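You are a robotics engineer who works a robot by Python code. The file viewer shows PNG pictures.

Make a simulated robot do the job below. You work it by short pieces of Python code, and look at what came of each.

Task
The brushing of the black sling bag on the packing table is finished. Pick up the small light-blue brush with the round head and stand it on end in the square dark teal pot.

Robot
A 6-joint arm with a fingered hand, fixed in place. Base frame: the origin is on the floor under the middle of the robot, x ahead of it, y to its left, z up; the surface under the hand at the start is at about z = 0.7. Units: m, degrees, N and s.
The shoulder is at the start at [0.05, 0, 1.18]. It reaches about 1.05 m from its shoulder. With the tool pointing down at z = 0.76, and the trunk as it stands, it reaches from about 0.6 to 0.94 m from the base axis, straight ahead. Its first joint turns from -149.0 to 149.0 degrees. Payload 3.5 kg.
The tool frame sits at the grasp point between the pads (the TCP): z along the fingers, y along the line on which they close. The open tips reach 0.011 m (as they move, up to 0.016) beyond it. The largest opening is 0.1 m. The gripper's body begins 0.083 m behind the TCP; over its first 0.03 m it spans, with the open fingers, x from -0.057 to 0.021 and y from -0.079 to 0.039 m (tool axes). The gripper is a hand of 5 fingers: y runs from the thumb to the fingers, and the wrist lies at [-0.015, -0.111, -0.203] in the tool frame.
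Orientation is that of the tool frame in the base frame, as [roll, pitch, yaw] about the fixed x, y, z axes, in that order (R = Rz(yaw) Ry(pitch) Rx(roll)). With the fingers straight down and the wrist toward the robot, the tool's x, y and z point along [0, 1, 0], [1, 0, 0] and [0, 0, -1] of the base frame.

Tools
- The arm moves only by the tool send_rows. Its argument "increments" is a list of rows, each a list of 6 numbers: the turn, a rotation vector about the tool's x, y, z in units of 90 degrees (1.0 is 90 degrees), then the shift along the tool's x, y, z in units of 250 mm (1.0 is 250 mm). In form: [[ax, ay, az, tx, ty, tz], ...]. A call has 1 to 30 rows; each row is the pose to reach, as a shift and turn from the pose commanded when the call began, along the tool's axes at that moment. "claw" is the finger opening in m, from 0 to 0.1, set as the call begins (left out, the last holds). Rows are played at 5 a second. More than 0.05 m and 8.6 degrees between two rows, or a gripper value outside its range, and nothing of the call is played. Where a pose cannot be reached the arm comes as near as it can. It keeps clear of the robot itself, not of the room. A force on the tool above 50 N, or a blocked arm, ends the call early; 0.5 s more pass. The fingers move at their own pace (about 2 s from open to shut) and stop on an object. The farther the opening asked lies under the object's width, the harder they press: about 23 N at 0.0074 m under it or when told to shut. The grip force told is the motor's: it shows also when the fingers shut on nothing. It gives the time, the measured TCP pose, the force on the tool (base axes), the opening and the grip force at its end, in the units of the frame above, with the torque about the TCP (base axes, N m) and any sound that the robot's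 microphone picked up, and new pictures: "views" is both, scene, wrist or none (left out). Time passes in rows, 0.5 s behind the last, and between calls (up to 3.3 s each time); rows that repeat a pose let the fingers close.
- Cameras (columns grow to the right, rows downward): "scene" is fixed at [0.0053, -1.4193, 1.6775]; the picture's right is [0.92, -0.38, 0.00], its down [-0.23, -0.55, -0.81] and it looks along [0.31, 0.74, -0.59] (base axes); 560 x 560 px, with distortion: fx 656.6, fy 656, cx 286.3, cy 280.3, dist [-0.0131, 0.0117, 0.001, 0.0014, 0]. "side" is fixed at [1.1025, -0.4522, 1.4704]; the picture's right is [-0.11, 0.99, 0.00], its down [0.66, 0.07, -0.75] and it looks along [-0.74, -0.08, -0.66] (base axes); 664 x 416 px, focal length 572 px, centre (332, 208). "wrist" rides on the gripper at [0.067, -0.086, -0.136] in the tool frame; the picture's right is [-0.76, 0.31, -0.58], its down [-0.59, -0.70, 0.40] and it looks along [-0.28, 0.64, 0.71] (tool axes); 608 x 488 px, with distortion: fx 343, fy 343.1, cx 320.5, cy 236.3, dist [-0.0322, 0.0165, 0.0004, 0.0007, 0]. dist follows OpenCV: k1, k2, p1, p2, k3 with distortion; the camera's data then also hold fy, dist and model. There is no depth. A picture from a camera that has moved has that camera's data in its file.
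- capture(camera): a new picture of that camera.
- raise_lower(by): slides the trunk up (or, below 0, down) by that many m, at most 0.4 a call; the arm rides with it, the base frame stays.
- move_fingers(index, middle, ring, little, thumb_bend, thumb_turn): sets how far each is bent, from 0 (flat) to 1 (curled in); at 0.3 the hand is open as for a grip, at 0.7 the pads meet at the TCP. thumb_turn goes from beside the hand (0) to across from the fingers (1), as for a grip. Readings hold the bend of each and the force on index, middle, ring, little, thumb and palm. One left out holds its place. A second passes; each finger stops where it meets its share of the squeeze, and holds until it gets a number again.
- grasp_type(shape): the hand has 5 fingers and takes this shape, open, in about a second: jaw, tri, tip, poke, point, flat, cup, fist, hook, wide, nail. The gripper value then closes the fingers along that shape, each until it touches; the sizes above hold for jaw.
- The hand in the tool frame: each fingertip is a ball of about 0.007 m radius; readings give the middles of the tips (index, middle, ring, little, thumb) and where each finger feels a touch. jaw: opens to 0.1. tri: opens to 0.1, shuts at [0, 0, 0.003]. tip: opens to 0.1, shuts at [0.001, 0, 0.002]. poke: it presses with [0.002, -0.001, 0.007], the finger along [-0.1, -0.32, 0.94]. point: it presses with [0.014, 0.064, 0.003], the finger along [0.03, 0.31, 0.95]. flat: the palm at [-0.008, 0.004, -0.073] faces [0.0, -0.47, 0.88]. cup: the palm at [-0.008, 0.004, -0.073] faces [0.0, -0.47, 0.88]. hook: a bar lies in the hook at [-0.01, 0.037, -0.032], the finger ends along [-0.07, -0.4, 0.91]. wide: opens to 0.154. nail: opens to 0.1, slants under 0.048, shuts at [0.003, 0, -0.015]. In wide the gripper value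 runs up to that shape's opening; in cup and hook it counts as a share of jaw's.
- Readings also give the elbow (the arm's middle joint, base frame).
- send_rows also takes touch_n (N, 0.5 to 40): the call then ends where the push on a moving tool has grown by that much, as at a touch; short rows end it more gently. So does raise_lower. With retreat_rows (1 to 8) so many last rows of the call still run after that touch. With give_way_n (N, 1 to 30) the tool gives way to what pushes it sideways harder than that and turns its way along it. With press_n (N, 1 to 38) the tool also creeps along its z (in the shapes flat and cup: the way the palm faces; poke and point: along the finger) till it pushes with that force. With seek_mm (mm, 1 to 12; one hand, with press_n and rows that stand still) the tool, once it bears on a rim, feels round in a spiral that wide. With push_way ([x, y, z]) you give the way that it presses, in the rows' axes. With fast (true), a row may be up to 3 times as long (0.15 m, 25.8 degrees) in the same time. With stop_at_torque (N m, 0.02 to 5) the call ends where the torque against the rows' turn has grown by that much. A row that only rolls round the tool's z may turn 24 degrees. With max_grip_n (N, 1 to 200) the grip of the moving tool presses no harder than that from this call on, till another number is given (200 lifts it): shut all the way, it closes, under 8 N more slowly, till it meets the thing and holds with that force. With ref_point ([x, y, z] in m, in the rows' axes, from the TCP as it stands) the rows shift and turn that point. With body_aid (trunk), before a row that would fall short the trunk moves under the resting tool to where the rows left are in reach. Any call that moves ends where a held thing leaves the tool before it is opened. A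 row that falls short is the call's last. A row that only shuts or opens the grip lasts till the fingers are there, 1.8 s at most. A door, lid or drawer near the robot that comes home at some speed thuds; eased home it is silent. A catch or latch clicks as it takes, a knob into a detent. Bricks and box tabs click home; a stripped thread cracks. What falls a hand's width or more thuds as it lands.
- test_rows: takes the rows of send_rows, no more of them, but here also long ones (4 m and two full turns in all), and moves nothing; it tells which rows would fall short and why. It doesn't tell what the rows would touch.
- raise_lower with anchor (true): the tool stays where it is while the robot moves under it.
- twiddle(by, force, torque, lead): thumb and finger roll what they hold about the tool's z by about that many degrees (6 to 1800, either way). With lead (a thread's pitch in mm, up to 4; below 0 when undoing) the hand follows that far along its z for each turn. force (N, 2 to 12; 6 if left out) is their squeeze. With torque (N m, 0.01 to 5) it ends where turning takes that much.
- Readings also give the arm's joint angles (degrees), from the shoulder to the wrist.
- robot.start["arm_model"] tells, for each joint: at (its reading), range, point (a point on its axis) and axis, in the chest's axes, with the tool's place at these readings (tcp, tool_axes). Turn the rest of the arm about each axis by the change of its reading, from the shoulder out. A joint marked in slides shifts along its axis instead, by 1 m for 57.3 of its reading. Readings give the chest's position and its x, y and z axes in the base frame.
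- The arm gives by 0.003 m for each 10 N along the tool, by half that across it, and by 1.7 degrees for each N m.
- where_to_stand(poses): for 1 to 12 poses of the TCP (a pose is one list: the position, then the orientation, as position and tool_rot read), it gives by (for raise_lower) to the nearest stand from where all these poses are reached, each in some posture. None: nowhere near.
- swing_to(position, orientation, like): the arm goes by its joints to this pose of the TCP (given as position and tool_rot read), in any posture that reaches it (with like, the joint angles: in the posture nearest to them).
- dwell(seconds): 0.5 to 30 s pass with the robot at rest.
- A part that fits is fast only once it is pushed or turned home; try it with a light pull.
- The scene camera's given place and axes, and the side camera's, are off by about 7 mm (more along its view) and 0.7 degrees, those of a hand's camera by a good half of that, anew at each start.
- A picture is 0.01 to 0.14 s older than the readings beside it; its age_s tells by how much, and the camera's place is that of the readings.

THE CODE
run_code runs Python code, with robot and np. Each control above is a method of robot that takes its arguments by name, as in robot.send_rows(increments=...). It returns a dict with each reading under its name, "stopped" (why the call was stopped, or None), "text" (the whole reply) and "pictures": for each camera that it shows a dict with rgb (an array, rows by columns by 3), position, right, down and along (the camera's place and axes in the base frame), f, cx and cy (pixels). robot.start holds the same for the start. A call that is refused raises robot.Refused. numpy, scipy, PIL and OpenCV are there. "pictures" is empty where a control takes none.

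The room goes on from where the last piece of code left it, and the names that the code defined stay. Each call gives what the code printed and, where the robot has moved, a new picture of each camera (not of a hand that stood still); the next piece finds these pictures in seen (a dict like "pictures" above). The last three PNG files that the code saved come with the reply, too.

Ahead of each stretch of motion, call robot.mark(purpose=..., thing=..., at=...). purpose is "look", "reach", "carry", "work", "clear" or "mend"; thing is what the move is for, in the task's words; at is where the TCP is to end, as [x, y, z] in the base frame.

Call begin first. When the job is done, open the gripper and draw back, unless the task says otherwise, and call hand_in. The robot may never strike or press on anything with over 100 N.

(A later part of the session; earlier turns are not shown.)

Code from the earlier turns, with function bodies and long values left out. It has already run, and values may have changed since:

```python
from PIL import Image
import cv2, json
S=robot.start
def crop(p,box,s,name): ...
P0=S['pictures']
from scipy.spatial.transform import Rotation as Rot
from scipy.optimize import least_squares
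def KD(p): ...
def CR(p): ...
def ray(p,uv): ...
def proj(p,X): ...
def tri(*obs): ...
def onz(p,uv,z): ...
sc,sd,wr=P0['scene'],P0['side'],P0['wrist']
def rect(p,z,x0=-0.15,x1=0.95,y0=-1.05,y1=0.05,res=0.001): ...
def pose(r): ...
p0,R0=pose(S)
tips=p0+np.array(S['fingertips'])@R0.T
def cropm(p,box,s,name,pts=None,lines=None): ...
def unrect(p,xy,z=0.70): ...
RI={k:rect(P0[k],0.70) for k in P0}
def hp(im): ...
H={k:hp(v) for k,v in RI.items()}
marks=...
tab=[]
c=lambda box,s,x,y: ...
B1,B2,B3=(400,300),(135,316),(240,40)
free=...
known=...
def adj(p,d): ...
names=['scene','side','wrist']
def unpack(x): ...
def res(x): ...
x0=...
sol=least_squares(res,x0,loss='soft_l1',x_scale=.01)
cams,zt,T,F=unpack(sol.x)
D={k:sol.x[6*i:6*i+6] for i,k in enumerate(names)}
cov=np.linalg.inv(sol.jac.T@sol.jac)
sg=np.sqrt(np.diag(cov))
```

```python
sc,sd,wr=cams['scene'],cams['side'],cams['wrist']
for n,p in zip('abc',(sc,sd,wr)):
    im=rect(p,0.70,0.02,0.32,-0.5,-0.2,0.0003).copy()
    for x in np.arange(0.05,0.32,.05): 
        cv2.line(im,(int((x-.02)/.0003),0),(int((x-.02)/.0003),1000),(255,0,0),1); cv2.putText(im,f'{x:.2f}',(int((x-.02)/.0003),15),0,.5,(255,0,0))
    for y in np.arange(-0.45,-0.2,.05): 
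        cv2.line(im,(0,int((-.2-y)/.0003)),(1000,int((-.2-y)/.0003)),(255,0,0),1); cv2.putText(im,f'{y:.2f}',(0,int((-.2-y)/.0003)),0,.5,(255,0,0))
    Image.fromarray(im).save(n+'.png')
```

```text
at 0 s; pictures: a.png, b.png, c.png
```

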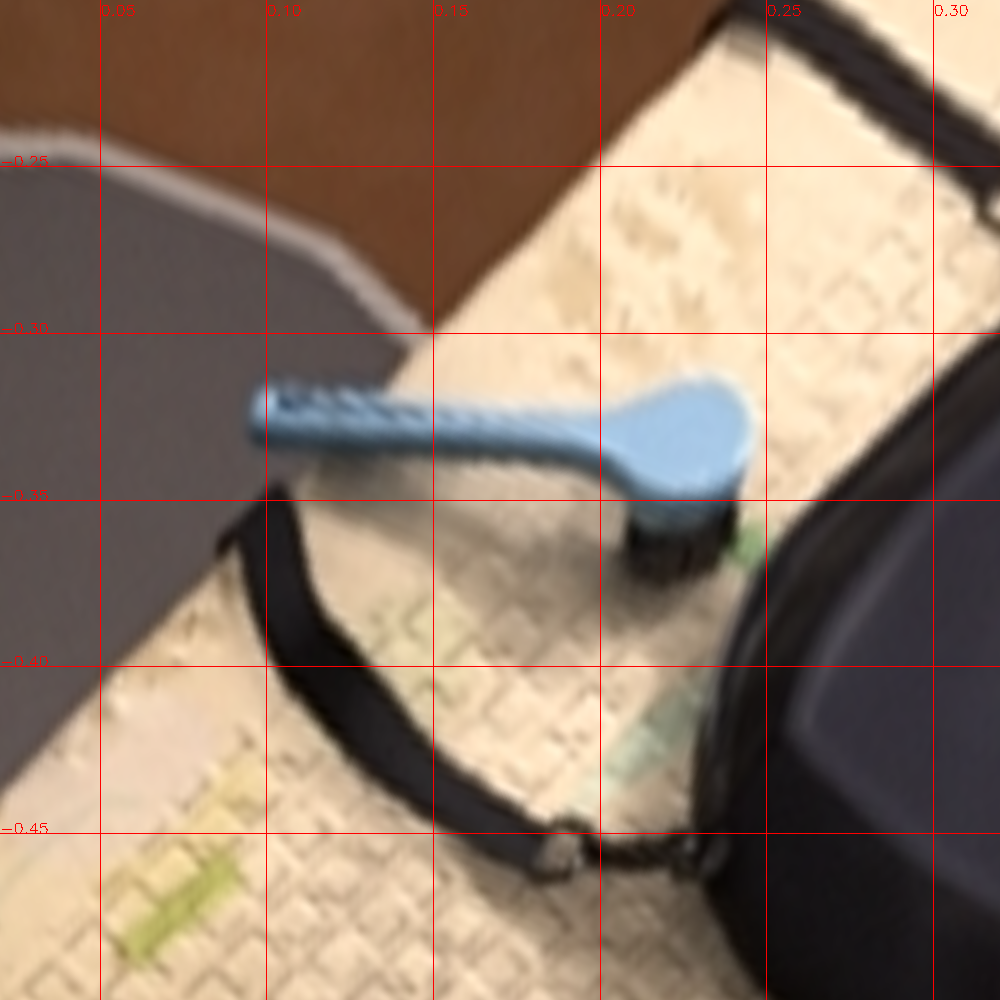

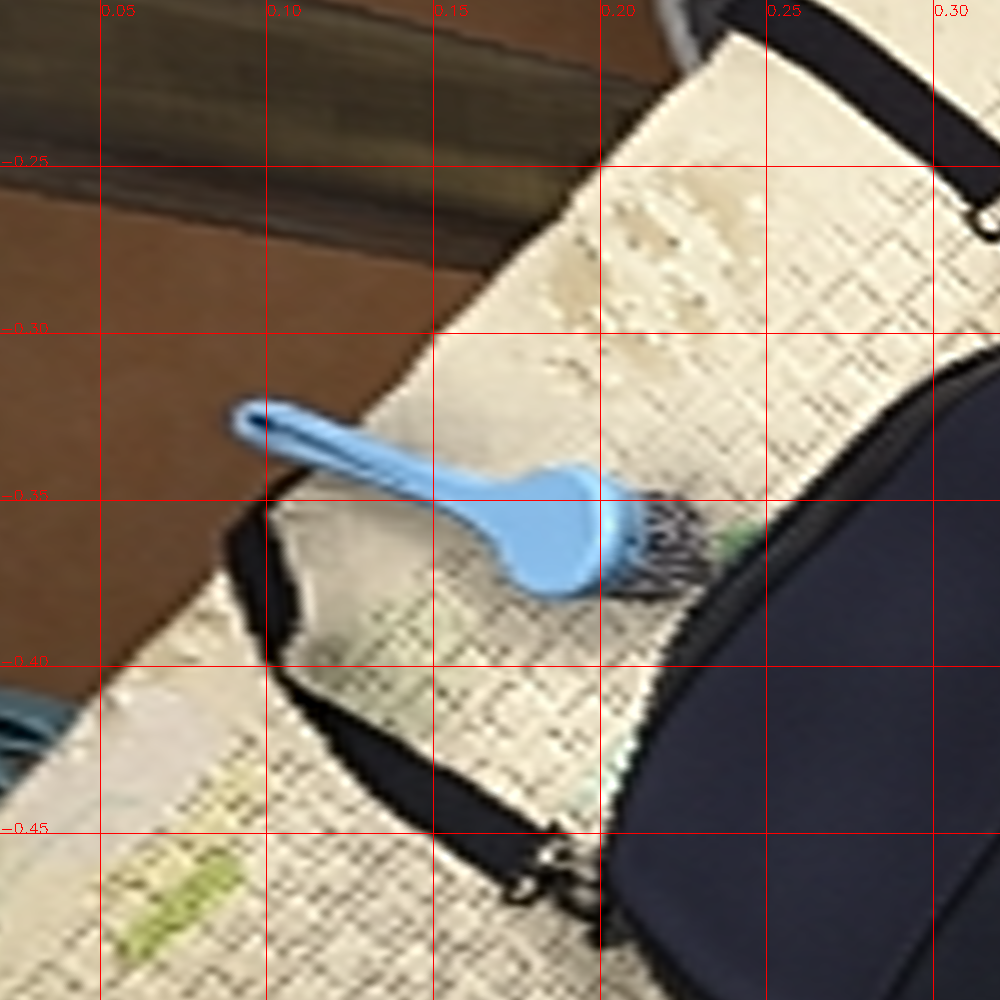

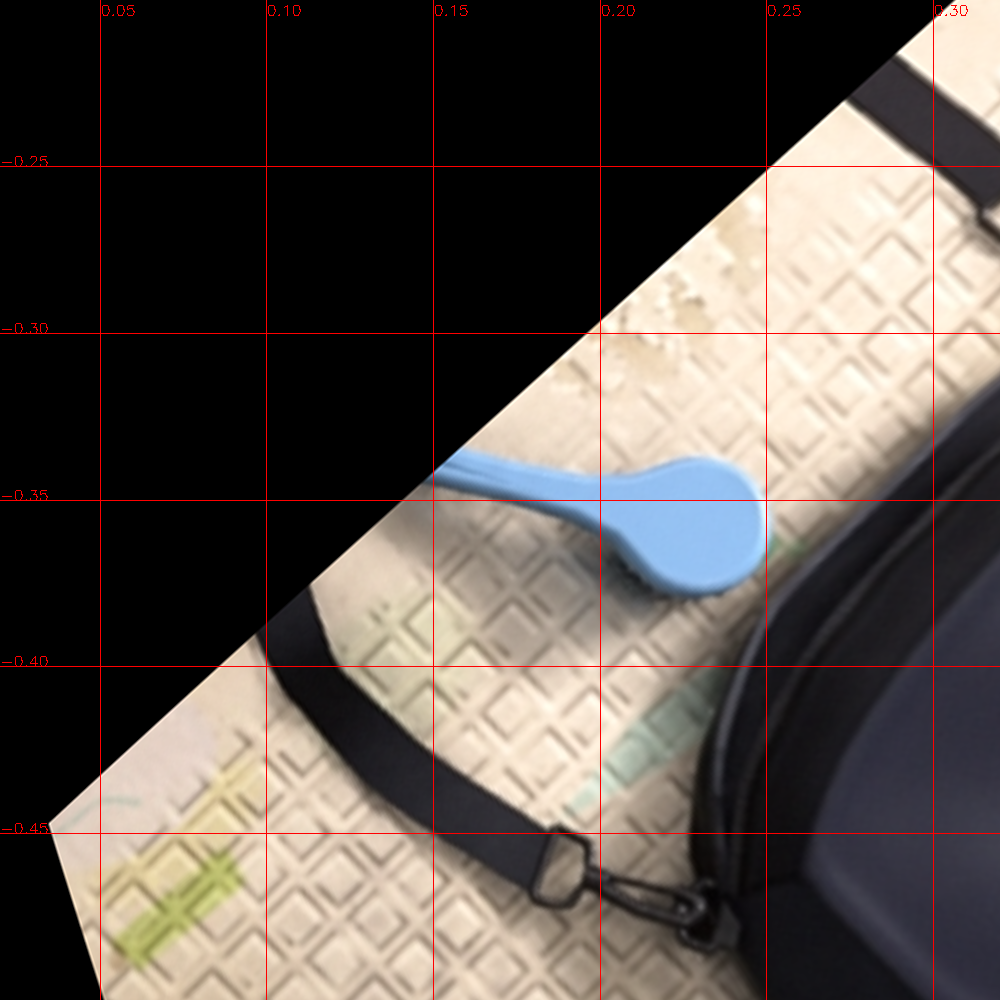

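```python
def gam(p,g=.55):
    q=dict(p); q['rgb']=(255*(p['rgb']/255.)**g).astype('u1'); return q
cropm(gam(sc),(0,40,220,540),2,'a.png',None,[np.array([[0,0,0],[0,0,1.18]]),np.array([[0.05,0,1.18],[0.058,-0.524,1.2]])])
cropm(gam(sd),(400,0,664,330),3,'b.png',None,[np.array([[0,0,0],[0,0,1.18]]),np.array([[0.05,0,1.18],[0.058,-0.524,1.2]])])
for z in (0.5,0.6,0.7,.8,.9,1.0):
    print(z,onz(sd,(482,190),z),onz(sd,(503,65),z),onz(sc,(12,420),z))
```

```text
0.5 [-0.0974 -0.1821  0.5   ] [-0.808  -0.0443  0.5   ] [-0.1483 -0.2282  0.5   ]
0.6 [ 0.0258 -0.21    0.6   ] [-0.6118 -0.0864  0.6   ] [-0.1351 -0.3291  0.6   ]
0.7 [ 0.1489 -0.2379  0.7   ] [-0.4156 -0.1284  0.7   ] [-0.1218 -0.4301  0.7   ]
0.8 [ 0.2721 -0.2658  0.8   ] [-0.2195 -0.1705  0.8   ] [-0.1085 -0.531   0.8   ]
0.9 [ 0.3953 -0.2937  0.9   ] [-0.0233 -0.2126  0.9   ] [-0.0952 -0.6319  0.9   ]
1.0 [ 0.5184 -0.3217  1.    ] [ 0.1729 -0.2546  1.    ] [-0.0819 -0.7329  1.    ]
at 0 s; pictures: a.png, b.png
```

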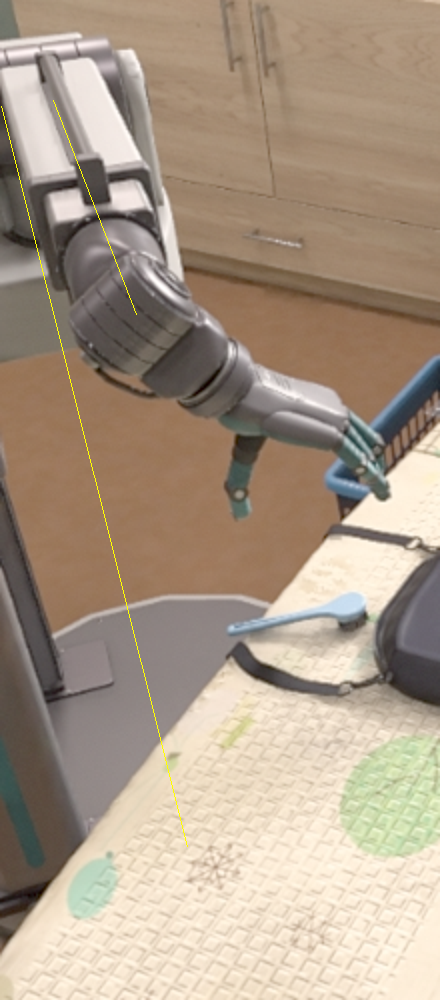

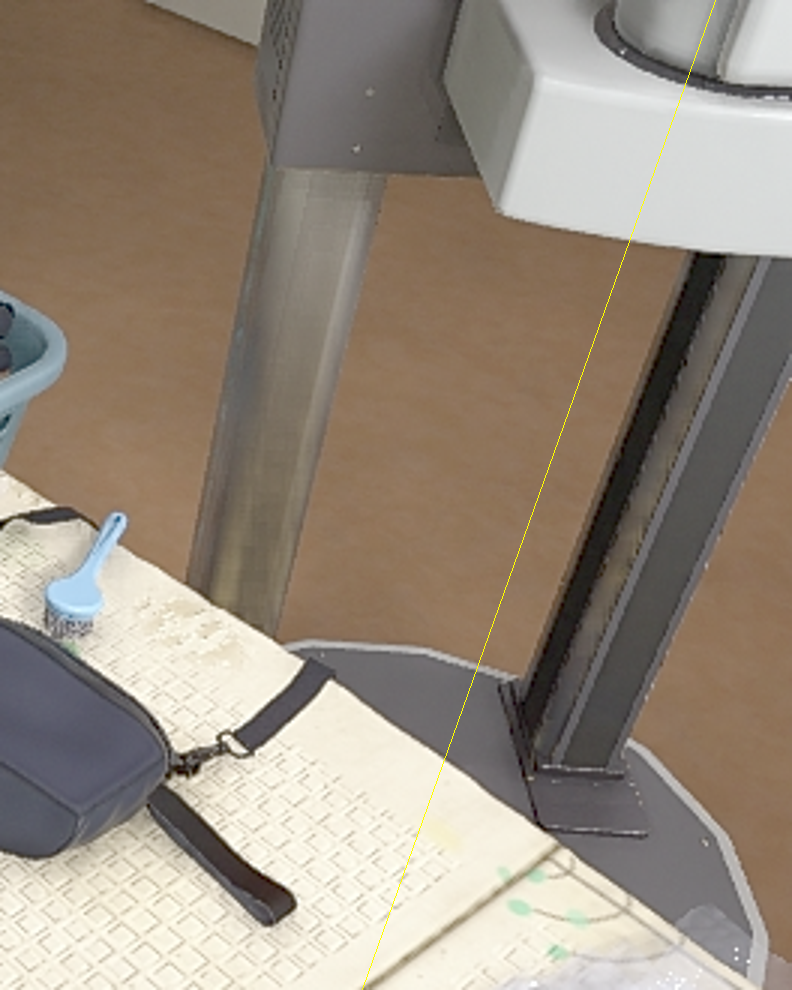

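```python
AM=S['arm_model']; q0=np.array(AM['at']); AX=np.array(AM['axis']); PT=np.array(AM['point']); RG=np.array(AM['range'])
Cp=np.array(S['chest position']); Cr=np.array(S['chest axes']).T
def fk(q,dz=0,wrist=False):
    R=np.eye(3);t=np.zeros(3)
    for i in range(7):
        if i==2: continue
        d=np.radians(q[i]-q0[i])
        if AM['slides'][i]: t=t+R@AX[i]*d
        else:
            Ri=Rot.from_rotvec(AX[i]/np.linalg.norm(AX[i])*d).as_matrix(); t=t+R@(PT[i]-Ri@PT[i]); R=R@Ri
    p=Cp+Cr@(R@np.array(AM['tcp'])+t)+[0,0,dz]; Q=Rot.from_matrix(Cr@R@np.array(AM['tool_axes']).T).as_matrix()
    return p,Q
print(fk(q0),p0,R0)
def ik(p,R,qi,dz=0):
    idx=[0,1,3,4,5,6]
    def f(x):
        q=np.zeros(7);q[idx]=x;a,b=fk(q,dz);return np.r_[(a-p)*5,Rot.from_matrix(b.T@R).as_rotvec()]
    s=least_squares(f,np.array(qi)[idx]);q=np.zeros(7);q[idx]=s.x;return q
ez=np.array([0,0,1.])
def yawv(a): return np.array([np.cos(np.radians(a)),np.sin(np.radians(a)),0])
def Rt(yy,t):
    # yy: yaw of tool y ; t: tilt of tool z toward (yy-90)
    y=yawv(yy);u=yawv(yy-90);t=np.radians(t);z=u*np.sin(t)-ez*np.cos(t);return np.array([np.cross(y,z),y,z]).T
for t in (0,30,45,60,70):
    print(t,ik(np.array([.14,-.338,.709]),Rt(73,t),q0))
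for yy in (-130,-98,-70,-45,-20):
  for t in (-30,-41,-55):
    print(yy,t,ik(np.array([.706,-.671,.81]),Rt(yy,t),[45,105,0,15,60,-30,0]),ik(np.array([.706,-.671,.95]),Rt(yy,t),[45,105,0,15,60,-30,0]))
```

```text
(array([ 0.1693, -0.5087,  0.9959]), array([[ 0.0001,  1.    , -0.0008],
       [ 1.    , -0.0001,  0.    ],
       [ 0.    , -0.0008, -1.    ]])) [ 0.1677 -0.5098  0.9973] [[ 0.  1.  0.]
 [ 1. -0. -0.]
 [ 0.  0. -1.]]
0 [  80.9519   59.6745    0.        2.7148   15.3604  -93.6373 -157.6758]
30 [  93.7402   55.7604    0.        1.62     31.7962  -91.1084 -186.7236]
45 [  99.7614   52.6051    0.        2.2301   39.6374  -94.2887 -201.0753]
60 [ 104.6788   49.0797    0.        3.5345   46.5779  -99.8811 -214.0702]
70 [ 107.1043   46.6715    0.        4.7105   50.7425 -104.5544 -221.805 ]
-130 -30 [ 38.7367  76.2936   0.      20.8543 -46.4319 -57.4005 120.9135] [ 38.7366  85.817    0.      19.6039 -42.6884 -64.1967 113.2615]
-130 -41 [ 38.6887  74.1096   0.      19.5537 125.6483  49.0466 -46.3082] [ 38.6884  83.8655   0.      18.0195 -48.3918 -55.1483 124.0187]
-130 -55 [ 38.6359  70.8274   0.      18.5699 109.8357  41.0136 -24.545 ] [ 38.6358  80.722    0.      16.5919 119.4857  45.1658 -37.7216]
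-98 -30 [ 44.3708  75.6294   0.      18.6599 -26.2766 -34.0266  80.2469] [ 44.3707  85.6073   0.      17.3485 -21.2282 -43.1712  73.8096]
-98 -41 [ 45.7189  73.4437   0.      17.7171 -23.6559 -22.794   84.1299] [ 45.7187  83.5978   0.      16.1156 -16.8946 -32.3377  76.5307]
-98 -55 [ 47.1732  70.1774   0.      17.1216 -22.2526  -8.0856  90.7843] [ 47.173   80.387    0.      15.0767  -9.9517 -17.9518  78.2072]
-70 -30 [ 49.9299  75.8402   0.      19.3299  18.6682 -31.7742  18.3661] [ 49.9297  85.6745   0.      18.0378  14.8268 -41.1991  23.1265]
-70 -41 [ 51.9944  73.9705   0.      19.16    39.6651 -29.2865   5.059 ] [ 51.994   83.8113   0.      17.6097  30.9798 -37.3463  15.4182]
-70 -55 [ 54.1357  71.1571   0.      19.349   67.8877 -30.1059 -13.3811] [ 54.1353  80.8904   0.      17.4055  54.4299 -34.8437   2.5288]
-45 -30 [ 53.6462  76.5655   0.      21.8087  41.5004 -47.0772 -19.3566] [ 53.6459  85.9038   0.      20.5832  36.671  -54.339  -11.7525]
-45 -41 [ 55.6658  75.0478   0.      22.4387  54.0139 -50.7093 -23.139 ] [ 55.6655  84.2442   0.      20.9932  48.703  -56.4662 -14.2145]
-45 -55 [ 57.6842  72.706    0.      23.4013  68.3656 -55.9668 -26.0299] [ 57.6839  81.6768   0.      21.6183  63.2041 -59.6569 -16.3613]
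-20 -30 [ 55.3647  77.4878   0.      25.382   47.4347 -66.2107 -40.7733] [ 55.3644  86.1932   0.      24.2411  45.0449 -72.2393 -34.0516]
-20 -41 [ 56.8913  76.2452   0.      26.6941  55.0282 -72.2191 -38.7462] [ 56.8911  84.7208   0.      25.365   53.1481 -77.1973 -31.6318]
-20 -55 [ 58.3776  74.2632   0.      28.2946  64.4851 -79.1938 -35.1034] [ 58.3774  82.4574   0.      26.6729  63.3179 -82.804  -27.6542]
at 0 s; pictures: none, as the robot has not moved
```

```python
robot.mark(purpose="reach",thing="small light-blue brush",at=[0.138,-0.337,0.709])
r=robot.grasp_type(shape='tip'); print(r['text'])
def eul(R): return Rot.from_matrix(R).as_euler('xyz',degrees=True).tolist()
Rg=Rt(73,60); G=np.array([.138,-.337,.709])
pre=G+np.array([0,0,.06])-0.03*yawv(-17)
qp=ik(pre,Rg,[104,50,0,3,46,-100,146]); print(pre,qp)
box=np.array([[x,y,z] for x in(-.058,.024) for y in(-.068,.062) for z in (-.127,.011)]+[[.067,-.086,-.136]])
for s in np.linspace(0,1,11):
    p,R=fk(q0+(qp-q0)*s); W=p+box@R.T; print(round(s,1),p,W[W[:,2].argmin()])
```

```text
clock: 0.9
position: [0.168, -0.5098, 0.9969]
tool_rot: [180.0, -0.1, 90.0]
force: [0.1, 0.3, 0.4]
ft_torque: [0.01, -0.01, 0.01]
gripper_width: 0.1001
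grip_force: 0.1
shape: tip
bend: [0.3, 0.89, 0.9, 0.91, 0.29, 0.98]
finger forces: [0.1, 0.1, 0.0, 0.0, 0.0, 0.1]
fingertips: [[0.0006, 0.055, 0.0001], [-0.0092, -0.0098, -0.0288], [-0.0235, -0.0151, -0.0352], [-0.0344, -0.0133, -0.0413], [0.0002, -0.0584, 0.0031]]
joint angles: [89.1, 92.2, 0.0, 2.6, 37.0, -91.2, -87.9]
elbow: [0.0548, -0.4248, 1.1987]
trunk travel left (down, up): [-0.675, 0.035]
chest position: [-0.0019, 0.0002, 1.1779]
chest axes: [[1.0, 0.0, 0.0018], [0.0, 1.0, 0.0005], [-0.0018, -0.0005, 1.0]]
[ 0.1093 -0.3282  0.769 ] [ 109.1903   54.21      0.        1.3812   44.0405 -106.0031  147.1152]
0.0 [ 0.1693 -0.5087  0.9959] [ 0.2313 -0.5667  0.9848]
0.1 [ 0.1611 -0.4801  0.9708] [ 0.2008 -0.5485  0.9382]
0.2 [ 0.1574 -0.4556  0.9517] [ 0.1734 -0.5184  0.8958]
0.3 [ 0.1562 -0.4372  0.9359] [ 0.152  -0.4791  0.8613]
0.4 [ 0.1552 -0.4248  0.9201] [ 0.1382 -0.4348  0.8368]
0.5 [ 0.1525 -0.4166  0.9018] [ 0.1323 -0.3909  0.8226]
0.6 [ 0.1471 -0.4094  0.8793] [ 0.1639 -0.4282  0.8168]
0.7 [ 0.1389 -0.3995  0.8527] [ 0.1475 -0.3968  0.7859]
0.8 [ 0.1288 -0.3838  0.8235] [ 0.1346 -0.3573  0.7618]
0.9 [ 0.1183 -0.36    0.7945] [ 0.1269 -0.313   0.747 ]
1.0 [ 0.1093 -0.3282  0.769 ] [ 0.0871 -0.3925  0.7427]
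at 1 s; pictures: scene, wrist, side
```

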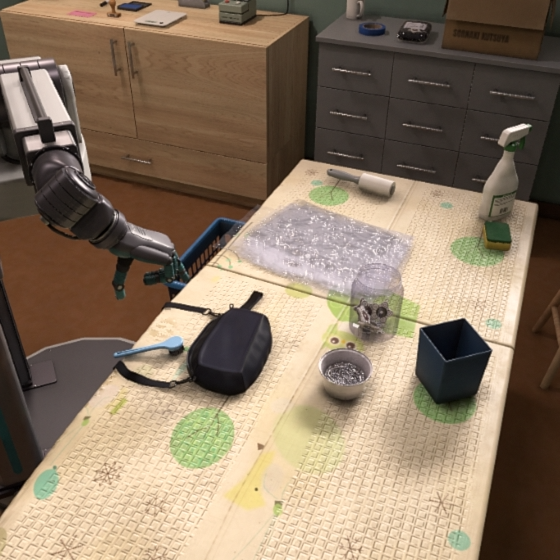

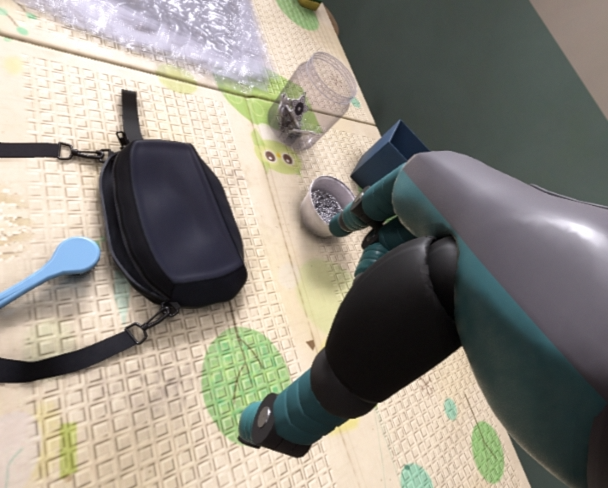

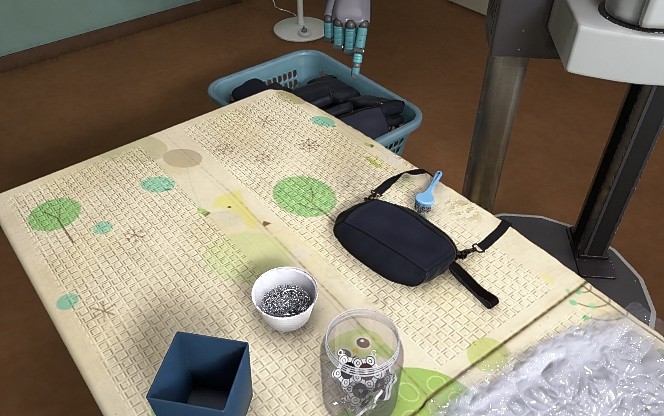

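```python
def cam(k,src=None): return adj((src or seen)[k],D[k])
p,R=pose(r); tp=p+np.array(r['fingertips'])@R.T
cropm(gam(cam('scene'),.7),(100,220,210,320),9,'a.png',tp)
cropm(gam(cam('side'),.7),(300,0,400,100),9,'b.png',tp)
cropm(gam(cam('wrist'),.6),(300,140,460,300),6,'c.png',tp)
```

```text
at 1 s; pictures: a.png, b.png, c.png
```

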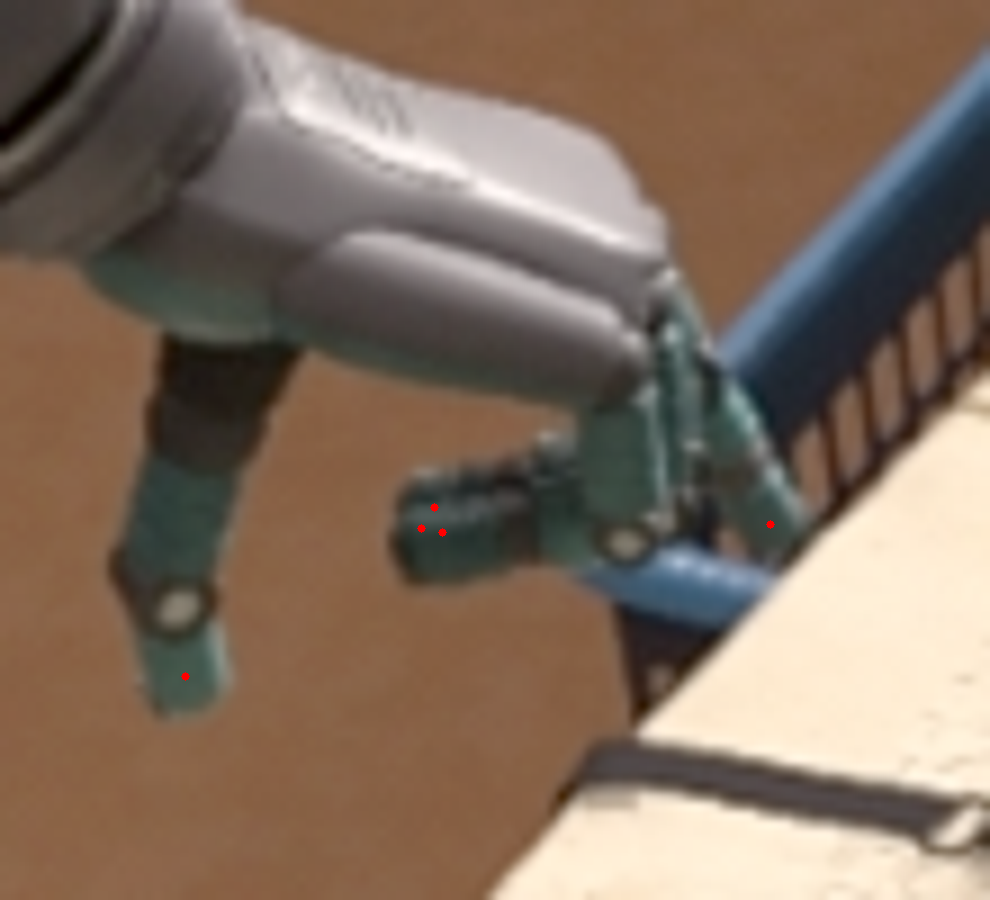

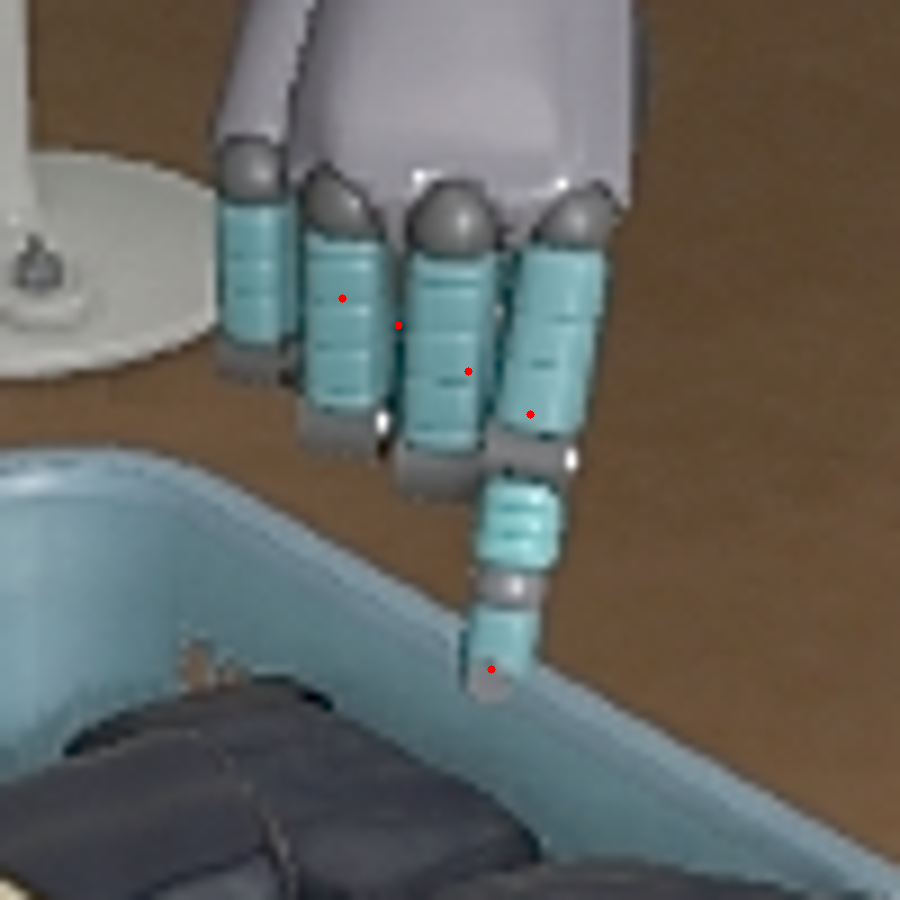

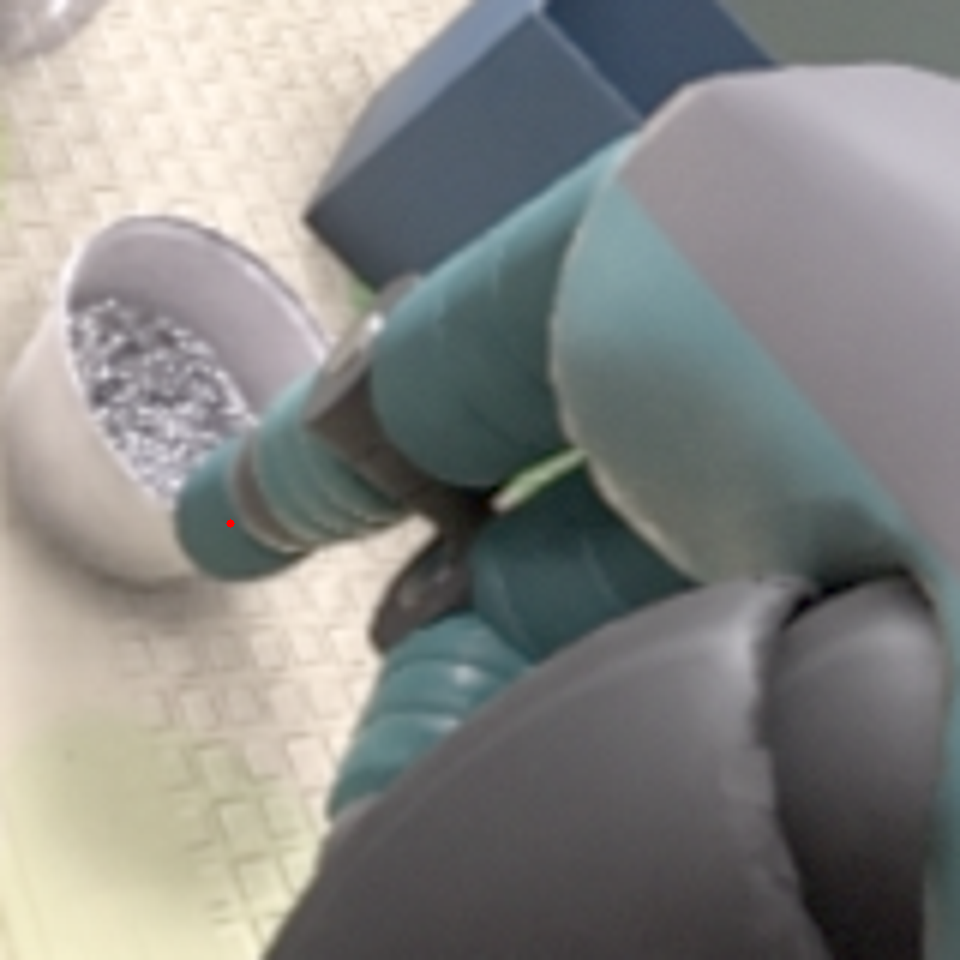

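```python
s1,s2=cam('scene'),cam('side')
tl=lambda X:(X-p)@R
print('littlePIP',tl(tri((s1,c((100,220),9,622,525)),(s2,c((300,0),9,252,350)))[0]))
print('littleMCP',tl(tri((s1,c((100,220),9,625,365)),(s2,c((300,0),9,250,160)))[0]))
def onplane_tool(cm,uv,ax,val):
    o,d=ray(cm,uv);o=tl(o);d=d@R;return o+d*(val-o[ax])/d[ax]
for n,xy in dict(ringPIP=(340,420),midPIP=(440,462),ringMCP=(338,195),midMCP=(452,210),idxMCP=(570,215)).items(): print(n,onplane_tool(s2,c((300,0),9,*xy),1,.025))
for n,xy,x in [('thIP',(178,606),-.009),('thMP',(200,430),0),('thbase',(230,340),0),('palm edge',(590,405),-.055),('palm edge2',(330,345),-.055)]: print(n,onplane_tool(s1,c((100,220),9,*xy),0,x))
```

```text
littlePIP [-0.0484  0.0165 -0.044 ]
littleMCP [-0.0492  0.0192 -0.0808]
ringPIP [-0.0309  0.025  -0.0346]
midPIP [-0.0118  0.025  -0.0269]
ringMCP [-0.0313  0.025  -0.0788]
midMCP [-0.0102  0.025  -0.0768]
idxMCP [ 0.0115  0.025  -0.0767]
thIP [-0.009  -0.0585 -0.0198]
thMP [ 0.     -0.0483 -0.0508]
thbase [ 0.     -0.0405 -0.0686]
palm edge [-0.055   0.0119 -0.0762]
palm edge2 [-0.055  -0.0313 -0.1005]
at 1 s; pictures: none, as the robot has not moved
```

```python
def chain(pts,rs,n=6):
    o=[]
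    for i in range(len(pts)-1):
        for s in np.linspace(0,1,n): o.append(np.r_[np.array(pts[i])*(1-s)+np.array(pts[i+1])*s,rs[i]*(1-s)+rs[i+1]*s])
    return np.array(o)
def handmodel(w=.028):
    a=w/2+.007
    return dict(little=chain([(-.049,.019,-.081),(-.048,.017,-.044),(-.034,-.013,-.041)],[.008,.008,.007]),
    ring=chain([(-.031,.022,-.078),(-.031,.019,-.034),(-.0235,-.015,-.035)],[.009,.009,.007]),
    mid=chain([(-.01,.024,-.077),(-.012,.022,-.027),(-.009,-.01,-.029)],[.009,.009,.007]),
    index=chain([(.0115,.025,-.077),(.006,.032+a*.35,-.032),(0,a,.002)],[.009,.009,.007]),
    thumb=chain([(0,-.04,-.085),(0,-.025-a*.4,-.05),(0,-.012-a*.85,-.02),(0,-a,.003)],[.02,.012,.011,.008]),
    palm=chain([(-.047,.02,-.085),(-.047,-.035,-.11),(-.03,-.1,-.16)],[.012,.014,.025]))
PC=np.mean(F[:4],0); PR=Rot.from_euler('z',-4.5,degrees=True).as_matrix(); print(PC)
def potdist(X):
    L=(X-[PC[0],PC[1],0])@PR; z=np.minimum(L[:,2],PC[2]); hw=.044+(z-.7)/.124*.005
    a=np.abs(L[:,:2])-hw[:,None]; d2=np.where(a.max(1)<0,-a.max(1),np.linalg.norm(np.maximum(a,0),axis=1))
    return np.hypot(d2,np.maximum(L[:,2]-PC[2],0))-.0015
def clear(p,R,w=.028): return {k:round(float((potdist(p+v[:,:3]@R.T)-v[:,3]).min())*1000) for k,v in handmodel(w).items()}
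for t in (60,67):
  for s in (.035,.045):
    for yy in (-95,-110,-80):
      for lean in (0,8):
        al=101-t; Rp=Rt(yy,-(al-lean)); h=Rp@np.array([-np.sin(np.radians(al)),0,np.cos(np.radians(al))])
        foot=np.array([PC[0],PC[1],.704])+yawv(yy+90)*.005-yawv(yy)*.006
        tp_=foot-h*(.148-s); print(t,s,yy,lean,tp_,clear(tp_,Rp),round(ik(tp_,Rp,[45,75,0,18,-20,-25,80])[3],1))
```

```text
[ 0.7058 -0.6716  0.8239]
60 0.035 -95 0 [ 0.7113 -0.6661  0.817 ] {'little': -8, 'ring': -5, 'mid': 14, 'index': 15, 'thumb': 3, 'palm': 32} 17.6
60 0.035 -95 8 [ 0.7269 -0.6674  0.8159] {'little': -3, 'ring': 13, 'mid': 24, 'index': 15, 'thumb': 3, 'palm': 27} 18.9
60 0.035 -110 0 [ 0.7125 -0.6677  0.817 ] {'little': -9, 'ring': -5, 'mid': 12, 'index': 17, 'thumb': 2, 'palm': 33} 18.0
60 0.035 -110 8 [ 0.7273 -0.6731  0.8159] {'little': -5, 'ring': 10, 'mid': 25, 'index': 13, 'thumb': 7, 'palm': 28} 19.7
60 0.035 -80 0 [ 0.7097 -0.6648  0.817 ] {'little': -6, 'ring': -2, 'mid': 18, 'index': 14, 'thumb': 6, 'palm': 27} 18.1
60 0.035 -80 8 [ 0.7251 -0.6621  0.8159] {'little': 1, 'ring': 17, 'mid': 23, 'index': 15, 'thumb': 2, 'palm': 26} 18.9
60 0.045 -95 0 [ 0.7113 -0.6661  0.807 ] {'little': -7, 'ring': -8, 'mid': 8, 'index': 9, 'thumb': 0, 'palm': 27} 17.8
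60 0.045 -95 8 [ 0.7256 -0.6673  0.806 ] {'little': -9, 'ring': 6, 'mid': 22, 'index': 9, 'thumb': 0, 'palm': 19} 19.0
60 0.045 -110 0 [ 0.7125 -0.6677  0.807 ] {'little': -9, 'ring': -10, 'mid': 6, 'index': 12, 'thumb': -2, 'palm': 28} 18.2
60 0.045 -110 8 [ 0.726  -0.6726  0.806 ] {'little': -8, 'ring': 4, 'mid': 23, 'index': 9, 'thumb': 3, 'palm': 20} 19.7
60 0.045 -80 0 [ 0.7097 -0.6648  0.807 ] {'little': -6, 'ring': -8, 'mid': 12, 'index': 7, 'thumb': 4, 'palm': 22} 18.2
60 0.045 -80 8 [ 0.7238 -0.6623  0.806 ] {'little': -5, 'ring': 10, 'mid': 21, 'index': 12, 'thumb': 0, 'palm': 17} 19.0
67 0.035 -95 0 [ 0.7113 -0.6661  0.817 ] {'little': -3, 'ring': -1, 'mid': 19, 'index': 15, 'thumb': 4, 'palm': 36} 18.2
67 0.035 -95 8 [ 0.7269 -0.6674  0.8159] {'little': 3, 'ring': 18, 'mid': 24, 'index': 15, 'thumb': 4, 'palm': 35} 19.6
67 0.035 -110 0 [ 0.7125 -0.6677  0.817 ] {'little': -3, 'ring': -2, 'mid': 16, 'index': 17, 'thumb': 4, 'palm': 36} 18.7
67 0.035 -110 8 [ 0.7273 -0.6731  0.8159] {'little': 3, 'ring': 15, 'mid': 25, 'index': 12, 'thumb': 8, 'palm': 36} 20.5
67 0.035 -80 0 [ 0.7097 -0.6648  0.817 ] {'little': -3, 'ring': 4, 'mid': 19, 'index': 15, 'thumb': 6, 'palm': 32} 18.4
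67 0.035 -80 8 [ 0.7251 -0.6621  0.8159] {'little': 6, 'ring': 22, 'mid': 24, 'index': 15, 'thumb': 2, 'palm': 34} 19.4
67 0.045 -95 0 [ 0.7113 -0.6661  0.807 ] {'little': -8, 'ring': -6, 'mid': 14, 'index': 10, 'thumb': 0, 'palm': 29} 18.3
67 0.045 -95 8 [ 0.7256 -0.6673  0.806 ] {'little': -4, 'ring': 12, 'mid': 23, 'index': 10, 'thumb': 1, 'palm': 26} 19.7
67 0.045 -110 0 [ 0.7125 -0.6677  0.807 ] {'little': -8, 'ring': -8, 'mid': 11, 'index': 12, 'thumb': -1, 'palm': 30} 18.9
67 0.045 -110 8 [ 0.726  -0.6726  0.806 ] {'little': -5, 'ring': 10, 'mid': 24, 'index': 8, 'thumb': 4, 'palm': 26} 20.6
67 0.045 -80 0 [ 0.7097 -0.6648  0.807 ] {'little': -8, 'ring': -1, 'mid': 17, 'index': 9, 'thumb': 3, 'palm': 24} 18.5
67 0.045 -80 8 [ 0.7238 -0.6623  0.806 ] {'little': 0, 'ring': 16, 'mid': 22, 'index': 13, 'thumb': -1, 'palm': 25} 19.4
at 1 s; pictures: none, as the robot has not moved
```

```python
from scipy.optimize import minimize
HM=np.vstack(list(handmodel(.026).values()))
def potpose(x,al,s,drop=0):
    yy,lf,ls,fx,fy=x
    R=Rot.from_rotvec(yawv(yy+90)*np.radians(ls)).as_matrix()@Rt(yy,-(al-lf))
    h=R@np.array([-np.sin(np.radians(al)),0,np.cos(np.radians(al))])
    foot=np.array([PC[0]+fx/1000,PC[1]+fy/1000,.704+drop]); return foot-h*(.148-s),R,foot,h
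def wristd(p,R,zc): return np.linalg.norm(p+R@[-.015,-.111,-.203]-[.05,0,zc])
print('check',wristd(p0,R0,1.178),np.radians(19-2.58)+wristd(p0,R0,1.178))
def cost(x,al,s,zc):
    p,R,foot,h=potpose(x,al,s); cl=(potdist(p+HM[:,:3]@R.T)-HM[:,3]).min()
    n=np.cross(R[:,1],h); n=n*np.sign(n@R[:,2])
    hd=np.array([foot-h*.0185+.0185*(np.cos(a)*R[:,1]+np.sin(a)*h)+n*b for a in np.linspace(0,6.28,12) for b in(-.005,.024)])
    L=(hd-PC)@PR; ch=.042-np.abs(L[:,:2]).max()
    return -min(cl,ch+.004)*1000+max(0,wristd(p,R,zc)-.806)*3000+.02*(x[1]**2+x[2]**2)
for zc in (1.178,1.05):
 for t in (60,66,72):
  for s in (.03,.038):
    best=min((minimize(cost,[y0,3,0,3,-3],args=(101-t,s,zc),method='Nelder-Mead',options=dict(initial_simplex=np.array([y0,3,0,3,-3])+np.vstack([np.zeros(5),np.eye(5)*5]))) for y0 in(-110,-90,-70)),key=lambda o:o.fun)
    p_,R_,_,_=potpose(best.x,101-t,s); print(zc,t,s,np.round(best.x,1),p_,clear(p_,R_,.026))
```

```text
check 0.5253163047155495 0.8118993678930184
1.178 60 0.03 [-76.7   6.8  -4.    9.7  -3.8] [ 0.7272 -0.6643  0.8209] {'little': 6, 'ring': 18, 'mid': 23, 'index': 12, 'thumb': 6, 'palm': 29}
1.178 60 0.038 [-70.4   7.7  -8.5  11.1 -12.5] [ 0.7253 -0.664   0.8118] {'little': 4, 'ring': 14, 'mid': 21, 'index': 12, 'thumb': 3, 'palm': 22}
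1.178 66 0.03 [-82.9  10.1  -2.3 -18.4  -2.5] [ 0.7073 -0.667   0.8201] {'little': 9, 'ring': 9, 'mid': 22, 'index': 18, 'thumb': 9, 'palm': 45}
1.178 66 0.038 [-68.6   2.9  -6.3  13.3  -2.6] [ 0.7198 -0.661   0.8132] {'little': 2, 'ring': 12, 'mid': 22, 'index': 17, 'thumb': 2, 'palm': 25}
1.178 72 0.03 [-69.9   6.8  -3.  -15.5  -5.5] [ 0.7012 -0.6665  0.821 ] {'little': 12, 'ring': 12, 'mid': 21, 'index': 20, 'thumb': 12, 'palm': 48}
1.178 72 0.038 [-74.6   8.1  -3.4 -16.4  -4. ] [ 0.7025 -0.6653  0.8127] {'little': 6, 'ring': 6, 'mid': 18, 'index': 17, 'thumb': 6, 'palm': 42}
1.05 60 0.03 [-73.8  10.7   1.8   0.2   2.6] [ 0.728  -0.6663  0.8199] {'little': 10, 'ring': 14, 'mid': 19, 'index': 10, 'thumb': 10, 'palm': 31}
1.05 60 0.038 [-75.9  11.1  -0.7   4.8  -3.7] [ 0.7307 -0.6689  0.8119] {'little': 8, 'ring': 11, 'mid': 15, 'index': 8, 'thumb': 8, 'palm': 25}
1.05 66 0.03 [-74.6   9.2  -0.2   1.6  -3.3] [ 0.7254 -0.6695  0.8205] {'little': 12, 'ring': 14, 'mid': 19, 'index': 13, 'thumb': 12, 'palm': 39}
1.05 66 0.038 [-77.4  10.5  -3.2   3.9 -10.9] [ 0.728  -0.6723  0.812 ] {'little': 10, 'ring': 11, 'mid': 15, 'index': 11, 'thumb': 10, 'palm': 34}
1.05 72 0.03 [-71.4   9.   -1.7  -6.2  -8.8] [ 0.716  -0.6713  0.8205] {'little': 15, 'ring': 15, 'mid': 19, 'index': 16, 'thumb': 15, 'palm': 47}
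1.05 72 0.038 [-72.    6.   -1.2   5.9  -2.5] [ 0.722  -0.6684  0.8134] {'little': 9, 'ring': 12, 'mid': 17, 'index': 15, 'thumb': 9, 'palm': 36}
at 1 s; pictures: none, as the robot has not moved
```

```python
Rg=Rt(73,66); G=np.array([.129,-.334,.708])
pre=G+np.array([0,0,.06])-0.012*yawv(-17)
qp=ik(pre,Rg,[104,50,0,3,46,-100,146]); print(pre,qp)
robot.mark(purpose="reach",thing="small light-blue brush",at=G.tolist())
r=robot.swing_to(position=pre.tolist(),orientation=eul(Rg),like=qp.tolist()); print(r['text'])
```

```text
[ 0.1175 -0.3305  0.768 ] [ 109.5456   52.4678    0.        2.0326   47.4978 -107.7304  143.1818]
clock: 5.8
position: [0.117, -0.3308, 0.7672]
tool_rot: [180.0, 65.9, 163.0]
force: [0.2, -0.3, -0.1]
ft_torque: [0.0, 0.02, -0.02]
gripper_width: 0.1001
grip_force: 0.1
shape: tip
bend: [0.3, 0.91, 0.93, 0.96, 0.29, 0.98]
finger forces: [0.0, 0.0, 0.1, 0.0, 0.0, 0.0]
fingertips: [[0.0006, 0.055, 0.0001], [-0.0086, -0.0107, -0.0317], [-0.0237, -0.0162, -0.0398], [-0.0331, -0.0155, -0.0489], [0.0002, -0.0584, 0.0031]]
joint angles: [109.2, 52.2, 0.0, 2.0, 47.5, -107.3, 143.2]
elbow: [-0.0581, -0.3109, 0.9282]
trunk travel left (down, up): [-0.675, 0.035]
chest position: [-0.0022, 0.0006, 1.1779]
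chest axes: [[1.0, 0.0, 0.0021], [0.0, 1.0, 0.0002], [-0.0021, -0.0002, 1.0]]
at 6 s; pictures: scene, wrist, side
```

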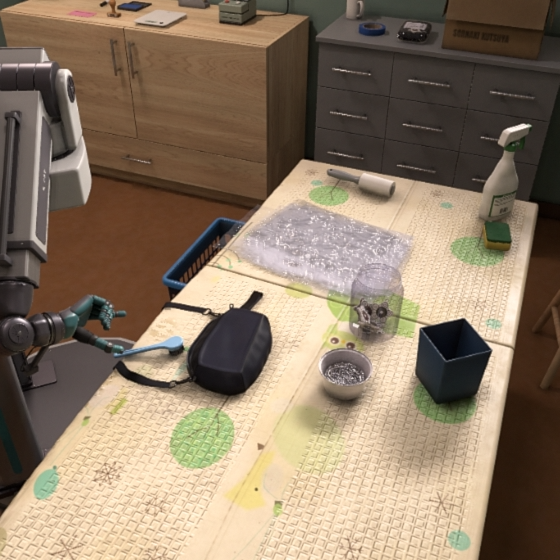

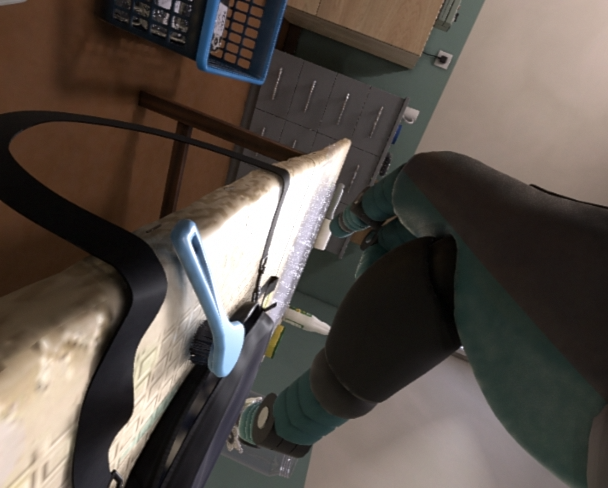

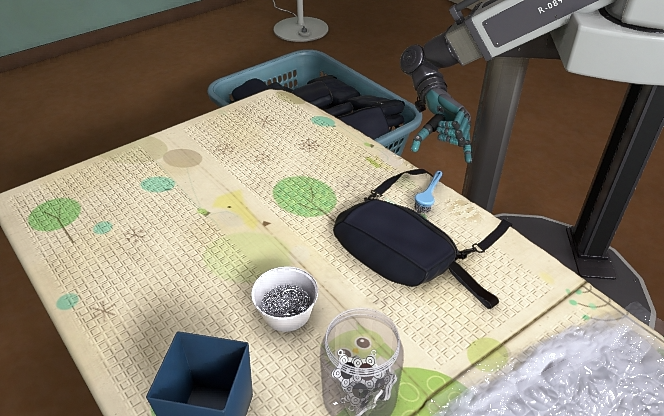

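```python
P1=dict(seen); r1=r
p,R=pose(r); tp=p+np.array(r['fingertips'])@R.T
w1=cam('wrist')
pts=np.array([F[4],F[5]])
edge=np.array([[.45+y,y,.70] for y in np.linspace(-.42,-.1,30)])
cropm(w1,(110,200,290,400),5,'a.png',pts,[edge])
cropm(gam(cam('scene'),.7),(50,280,200,400),7,'b.png',np.vstack([tp,pts]))
cropm(gam(cam('side'),.7),(380,100,500,230),8,'c.png',np.vstack([tp,pts]))
print(w1['position'])
```

```text
[-0.0532 -0.3659  0.7677]
at 6 s; pictures: a.png, b.png, c.png
```

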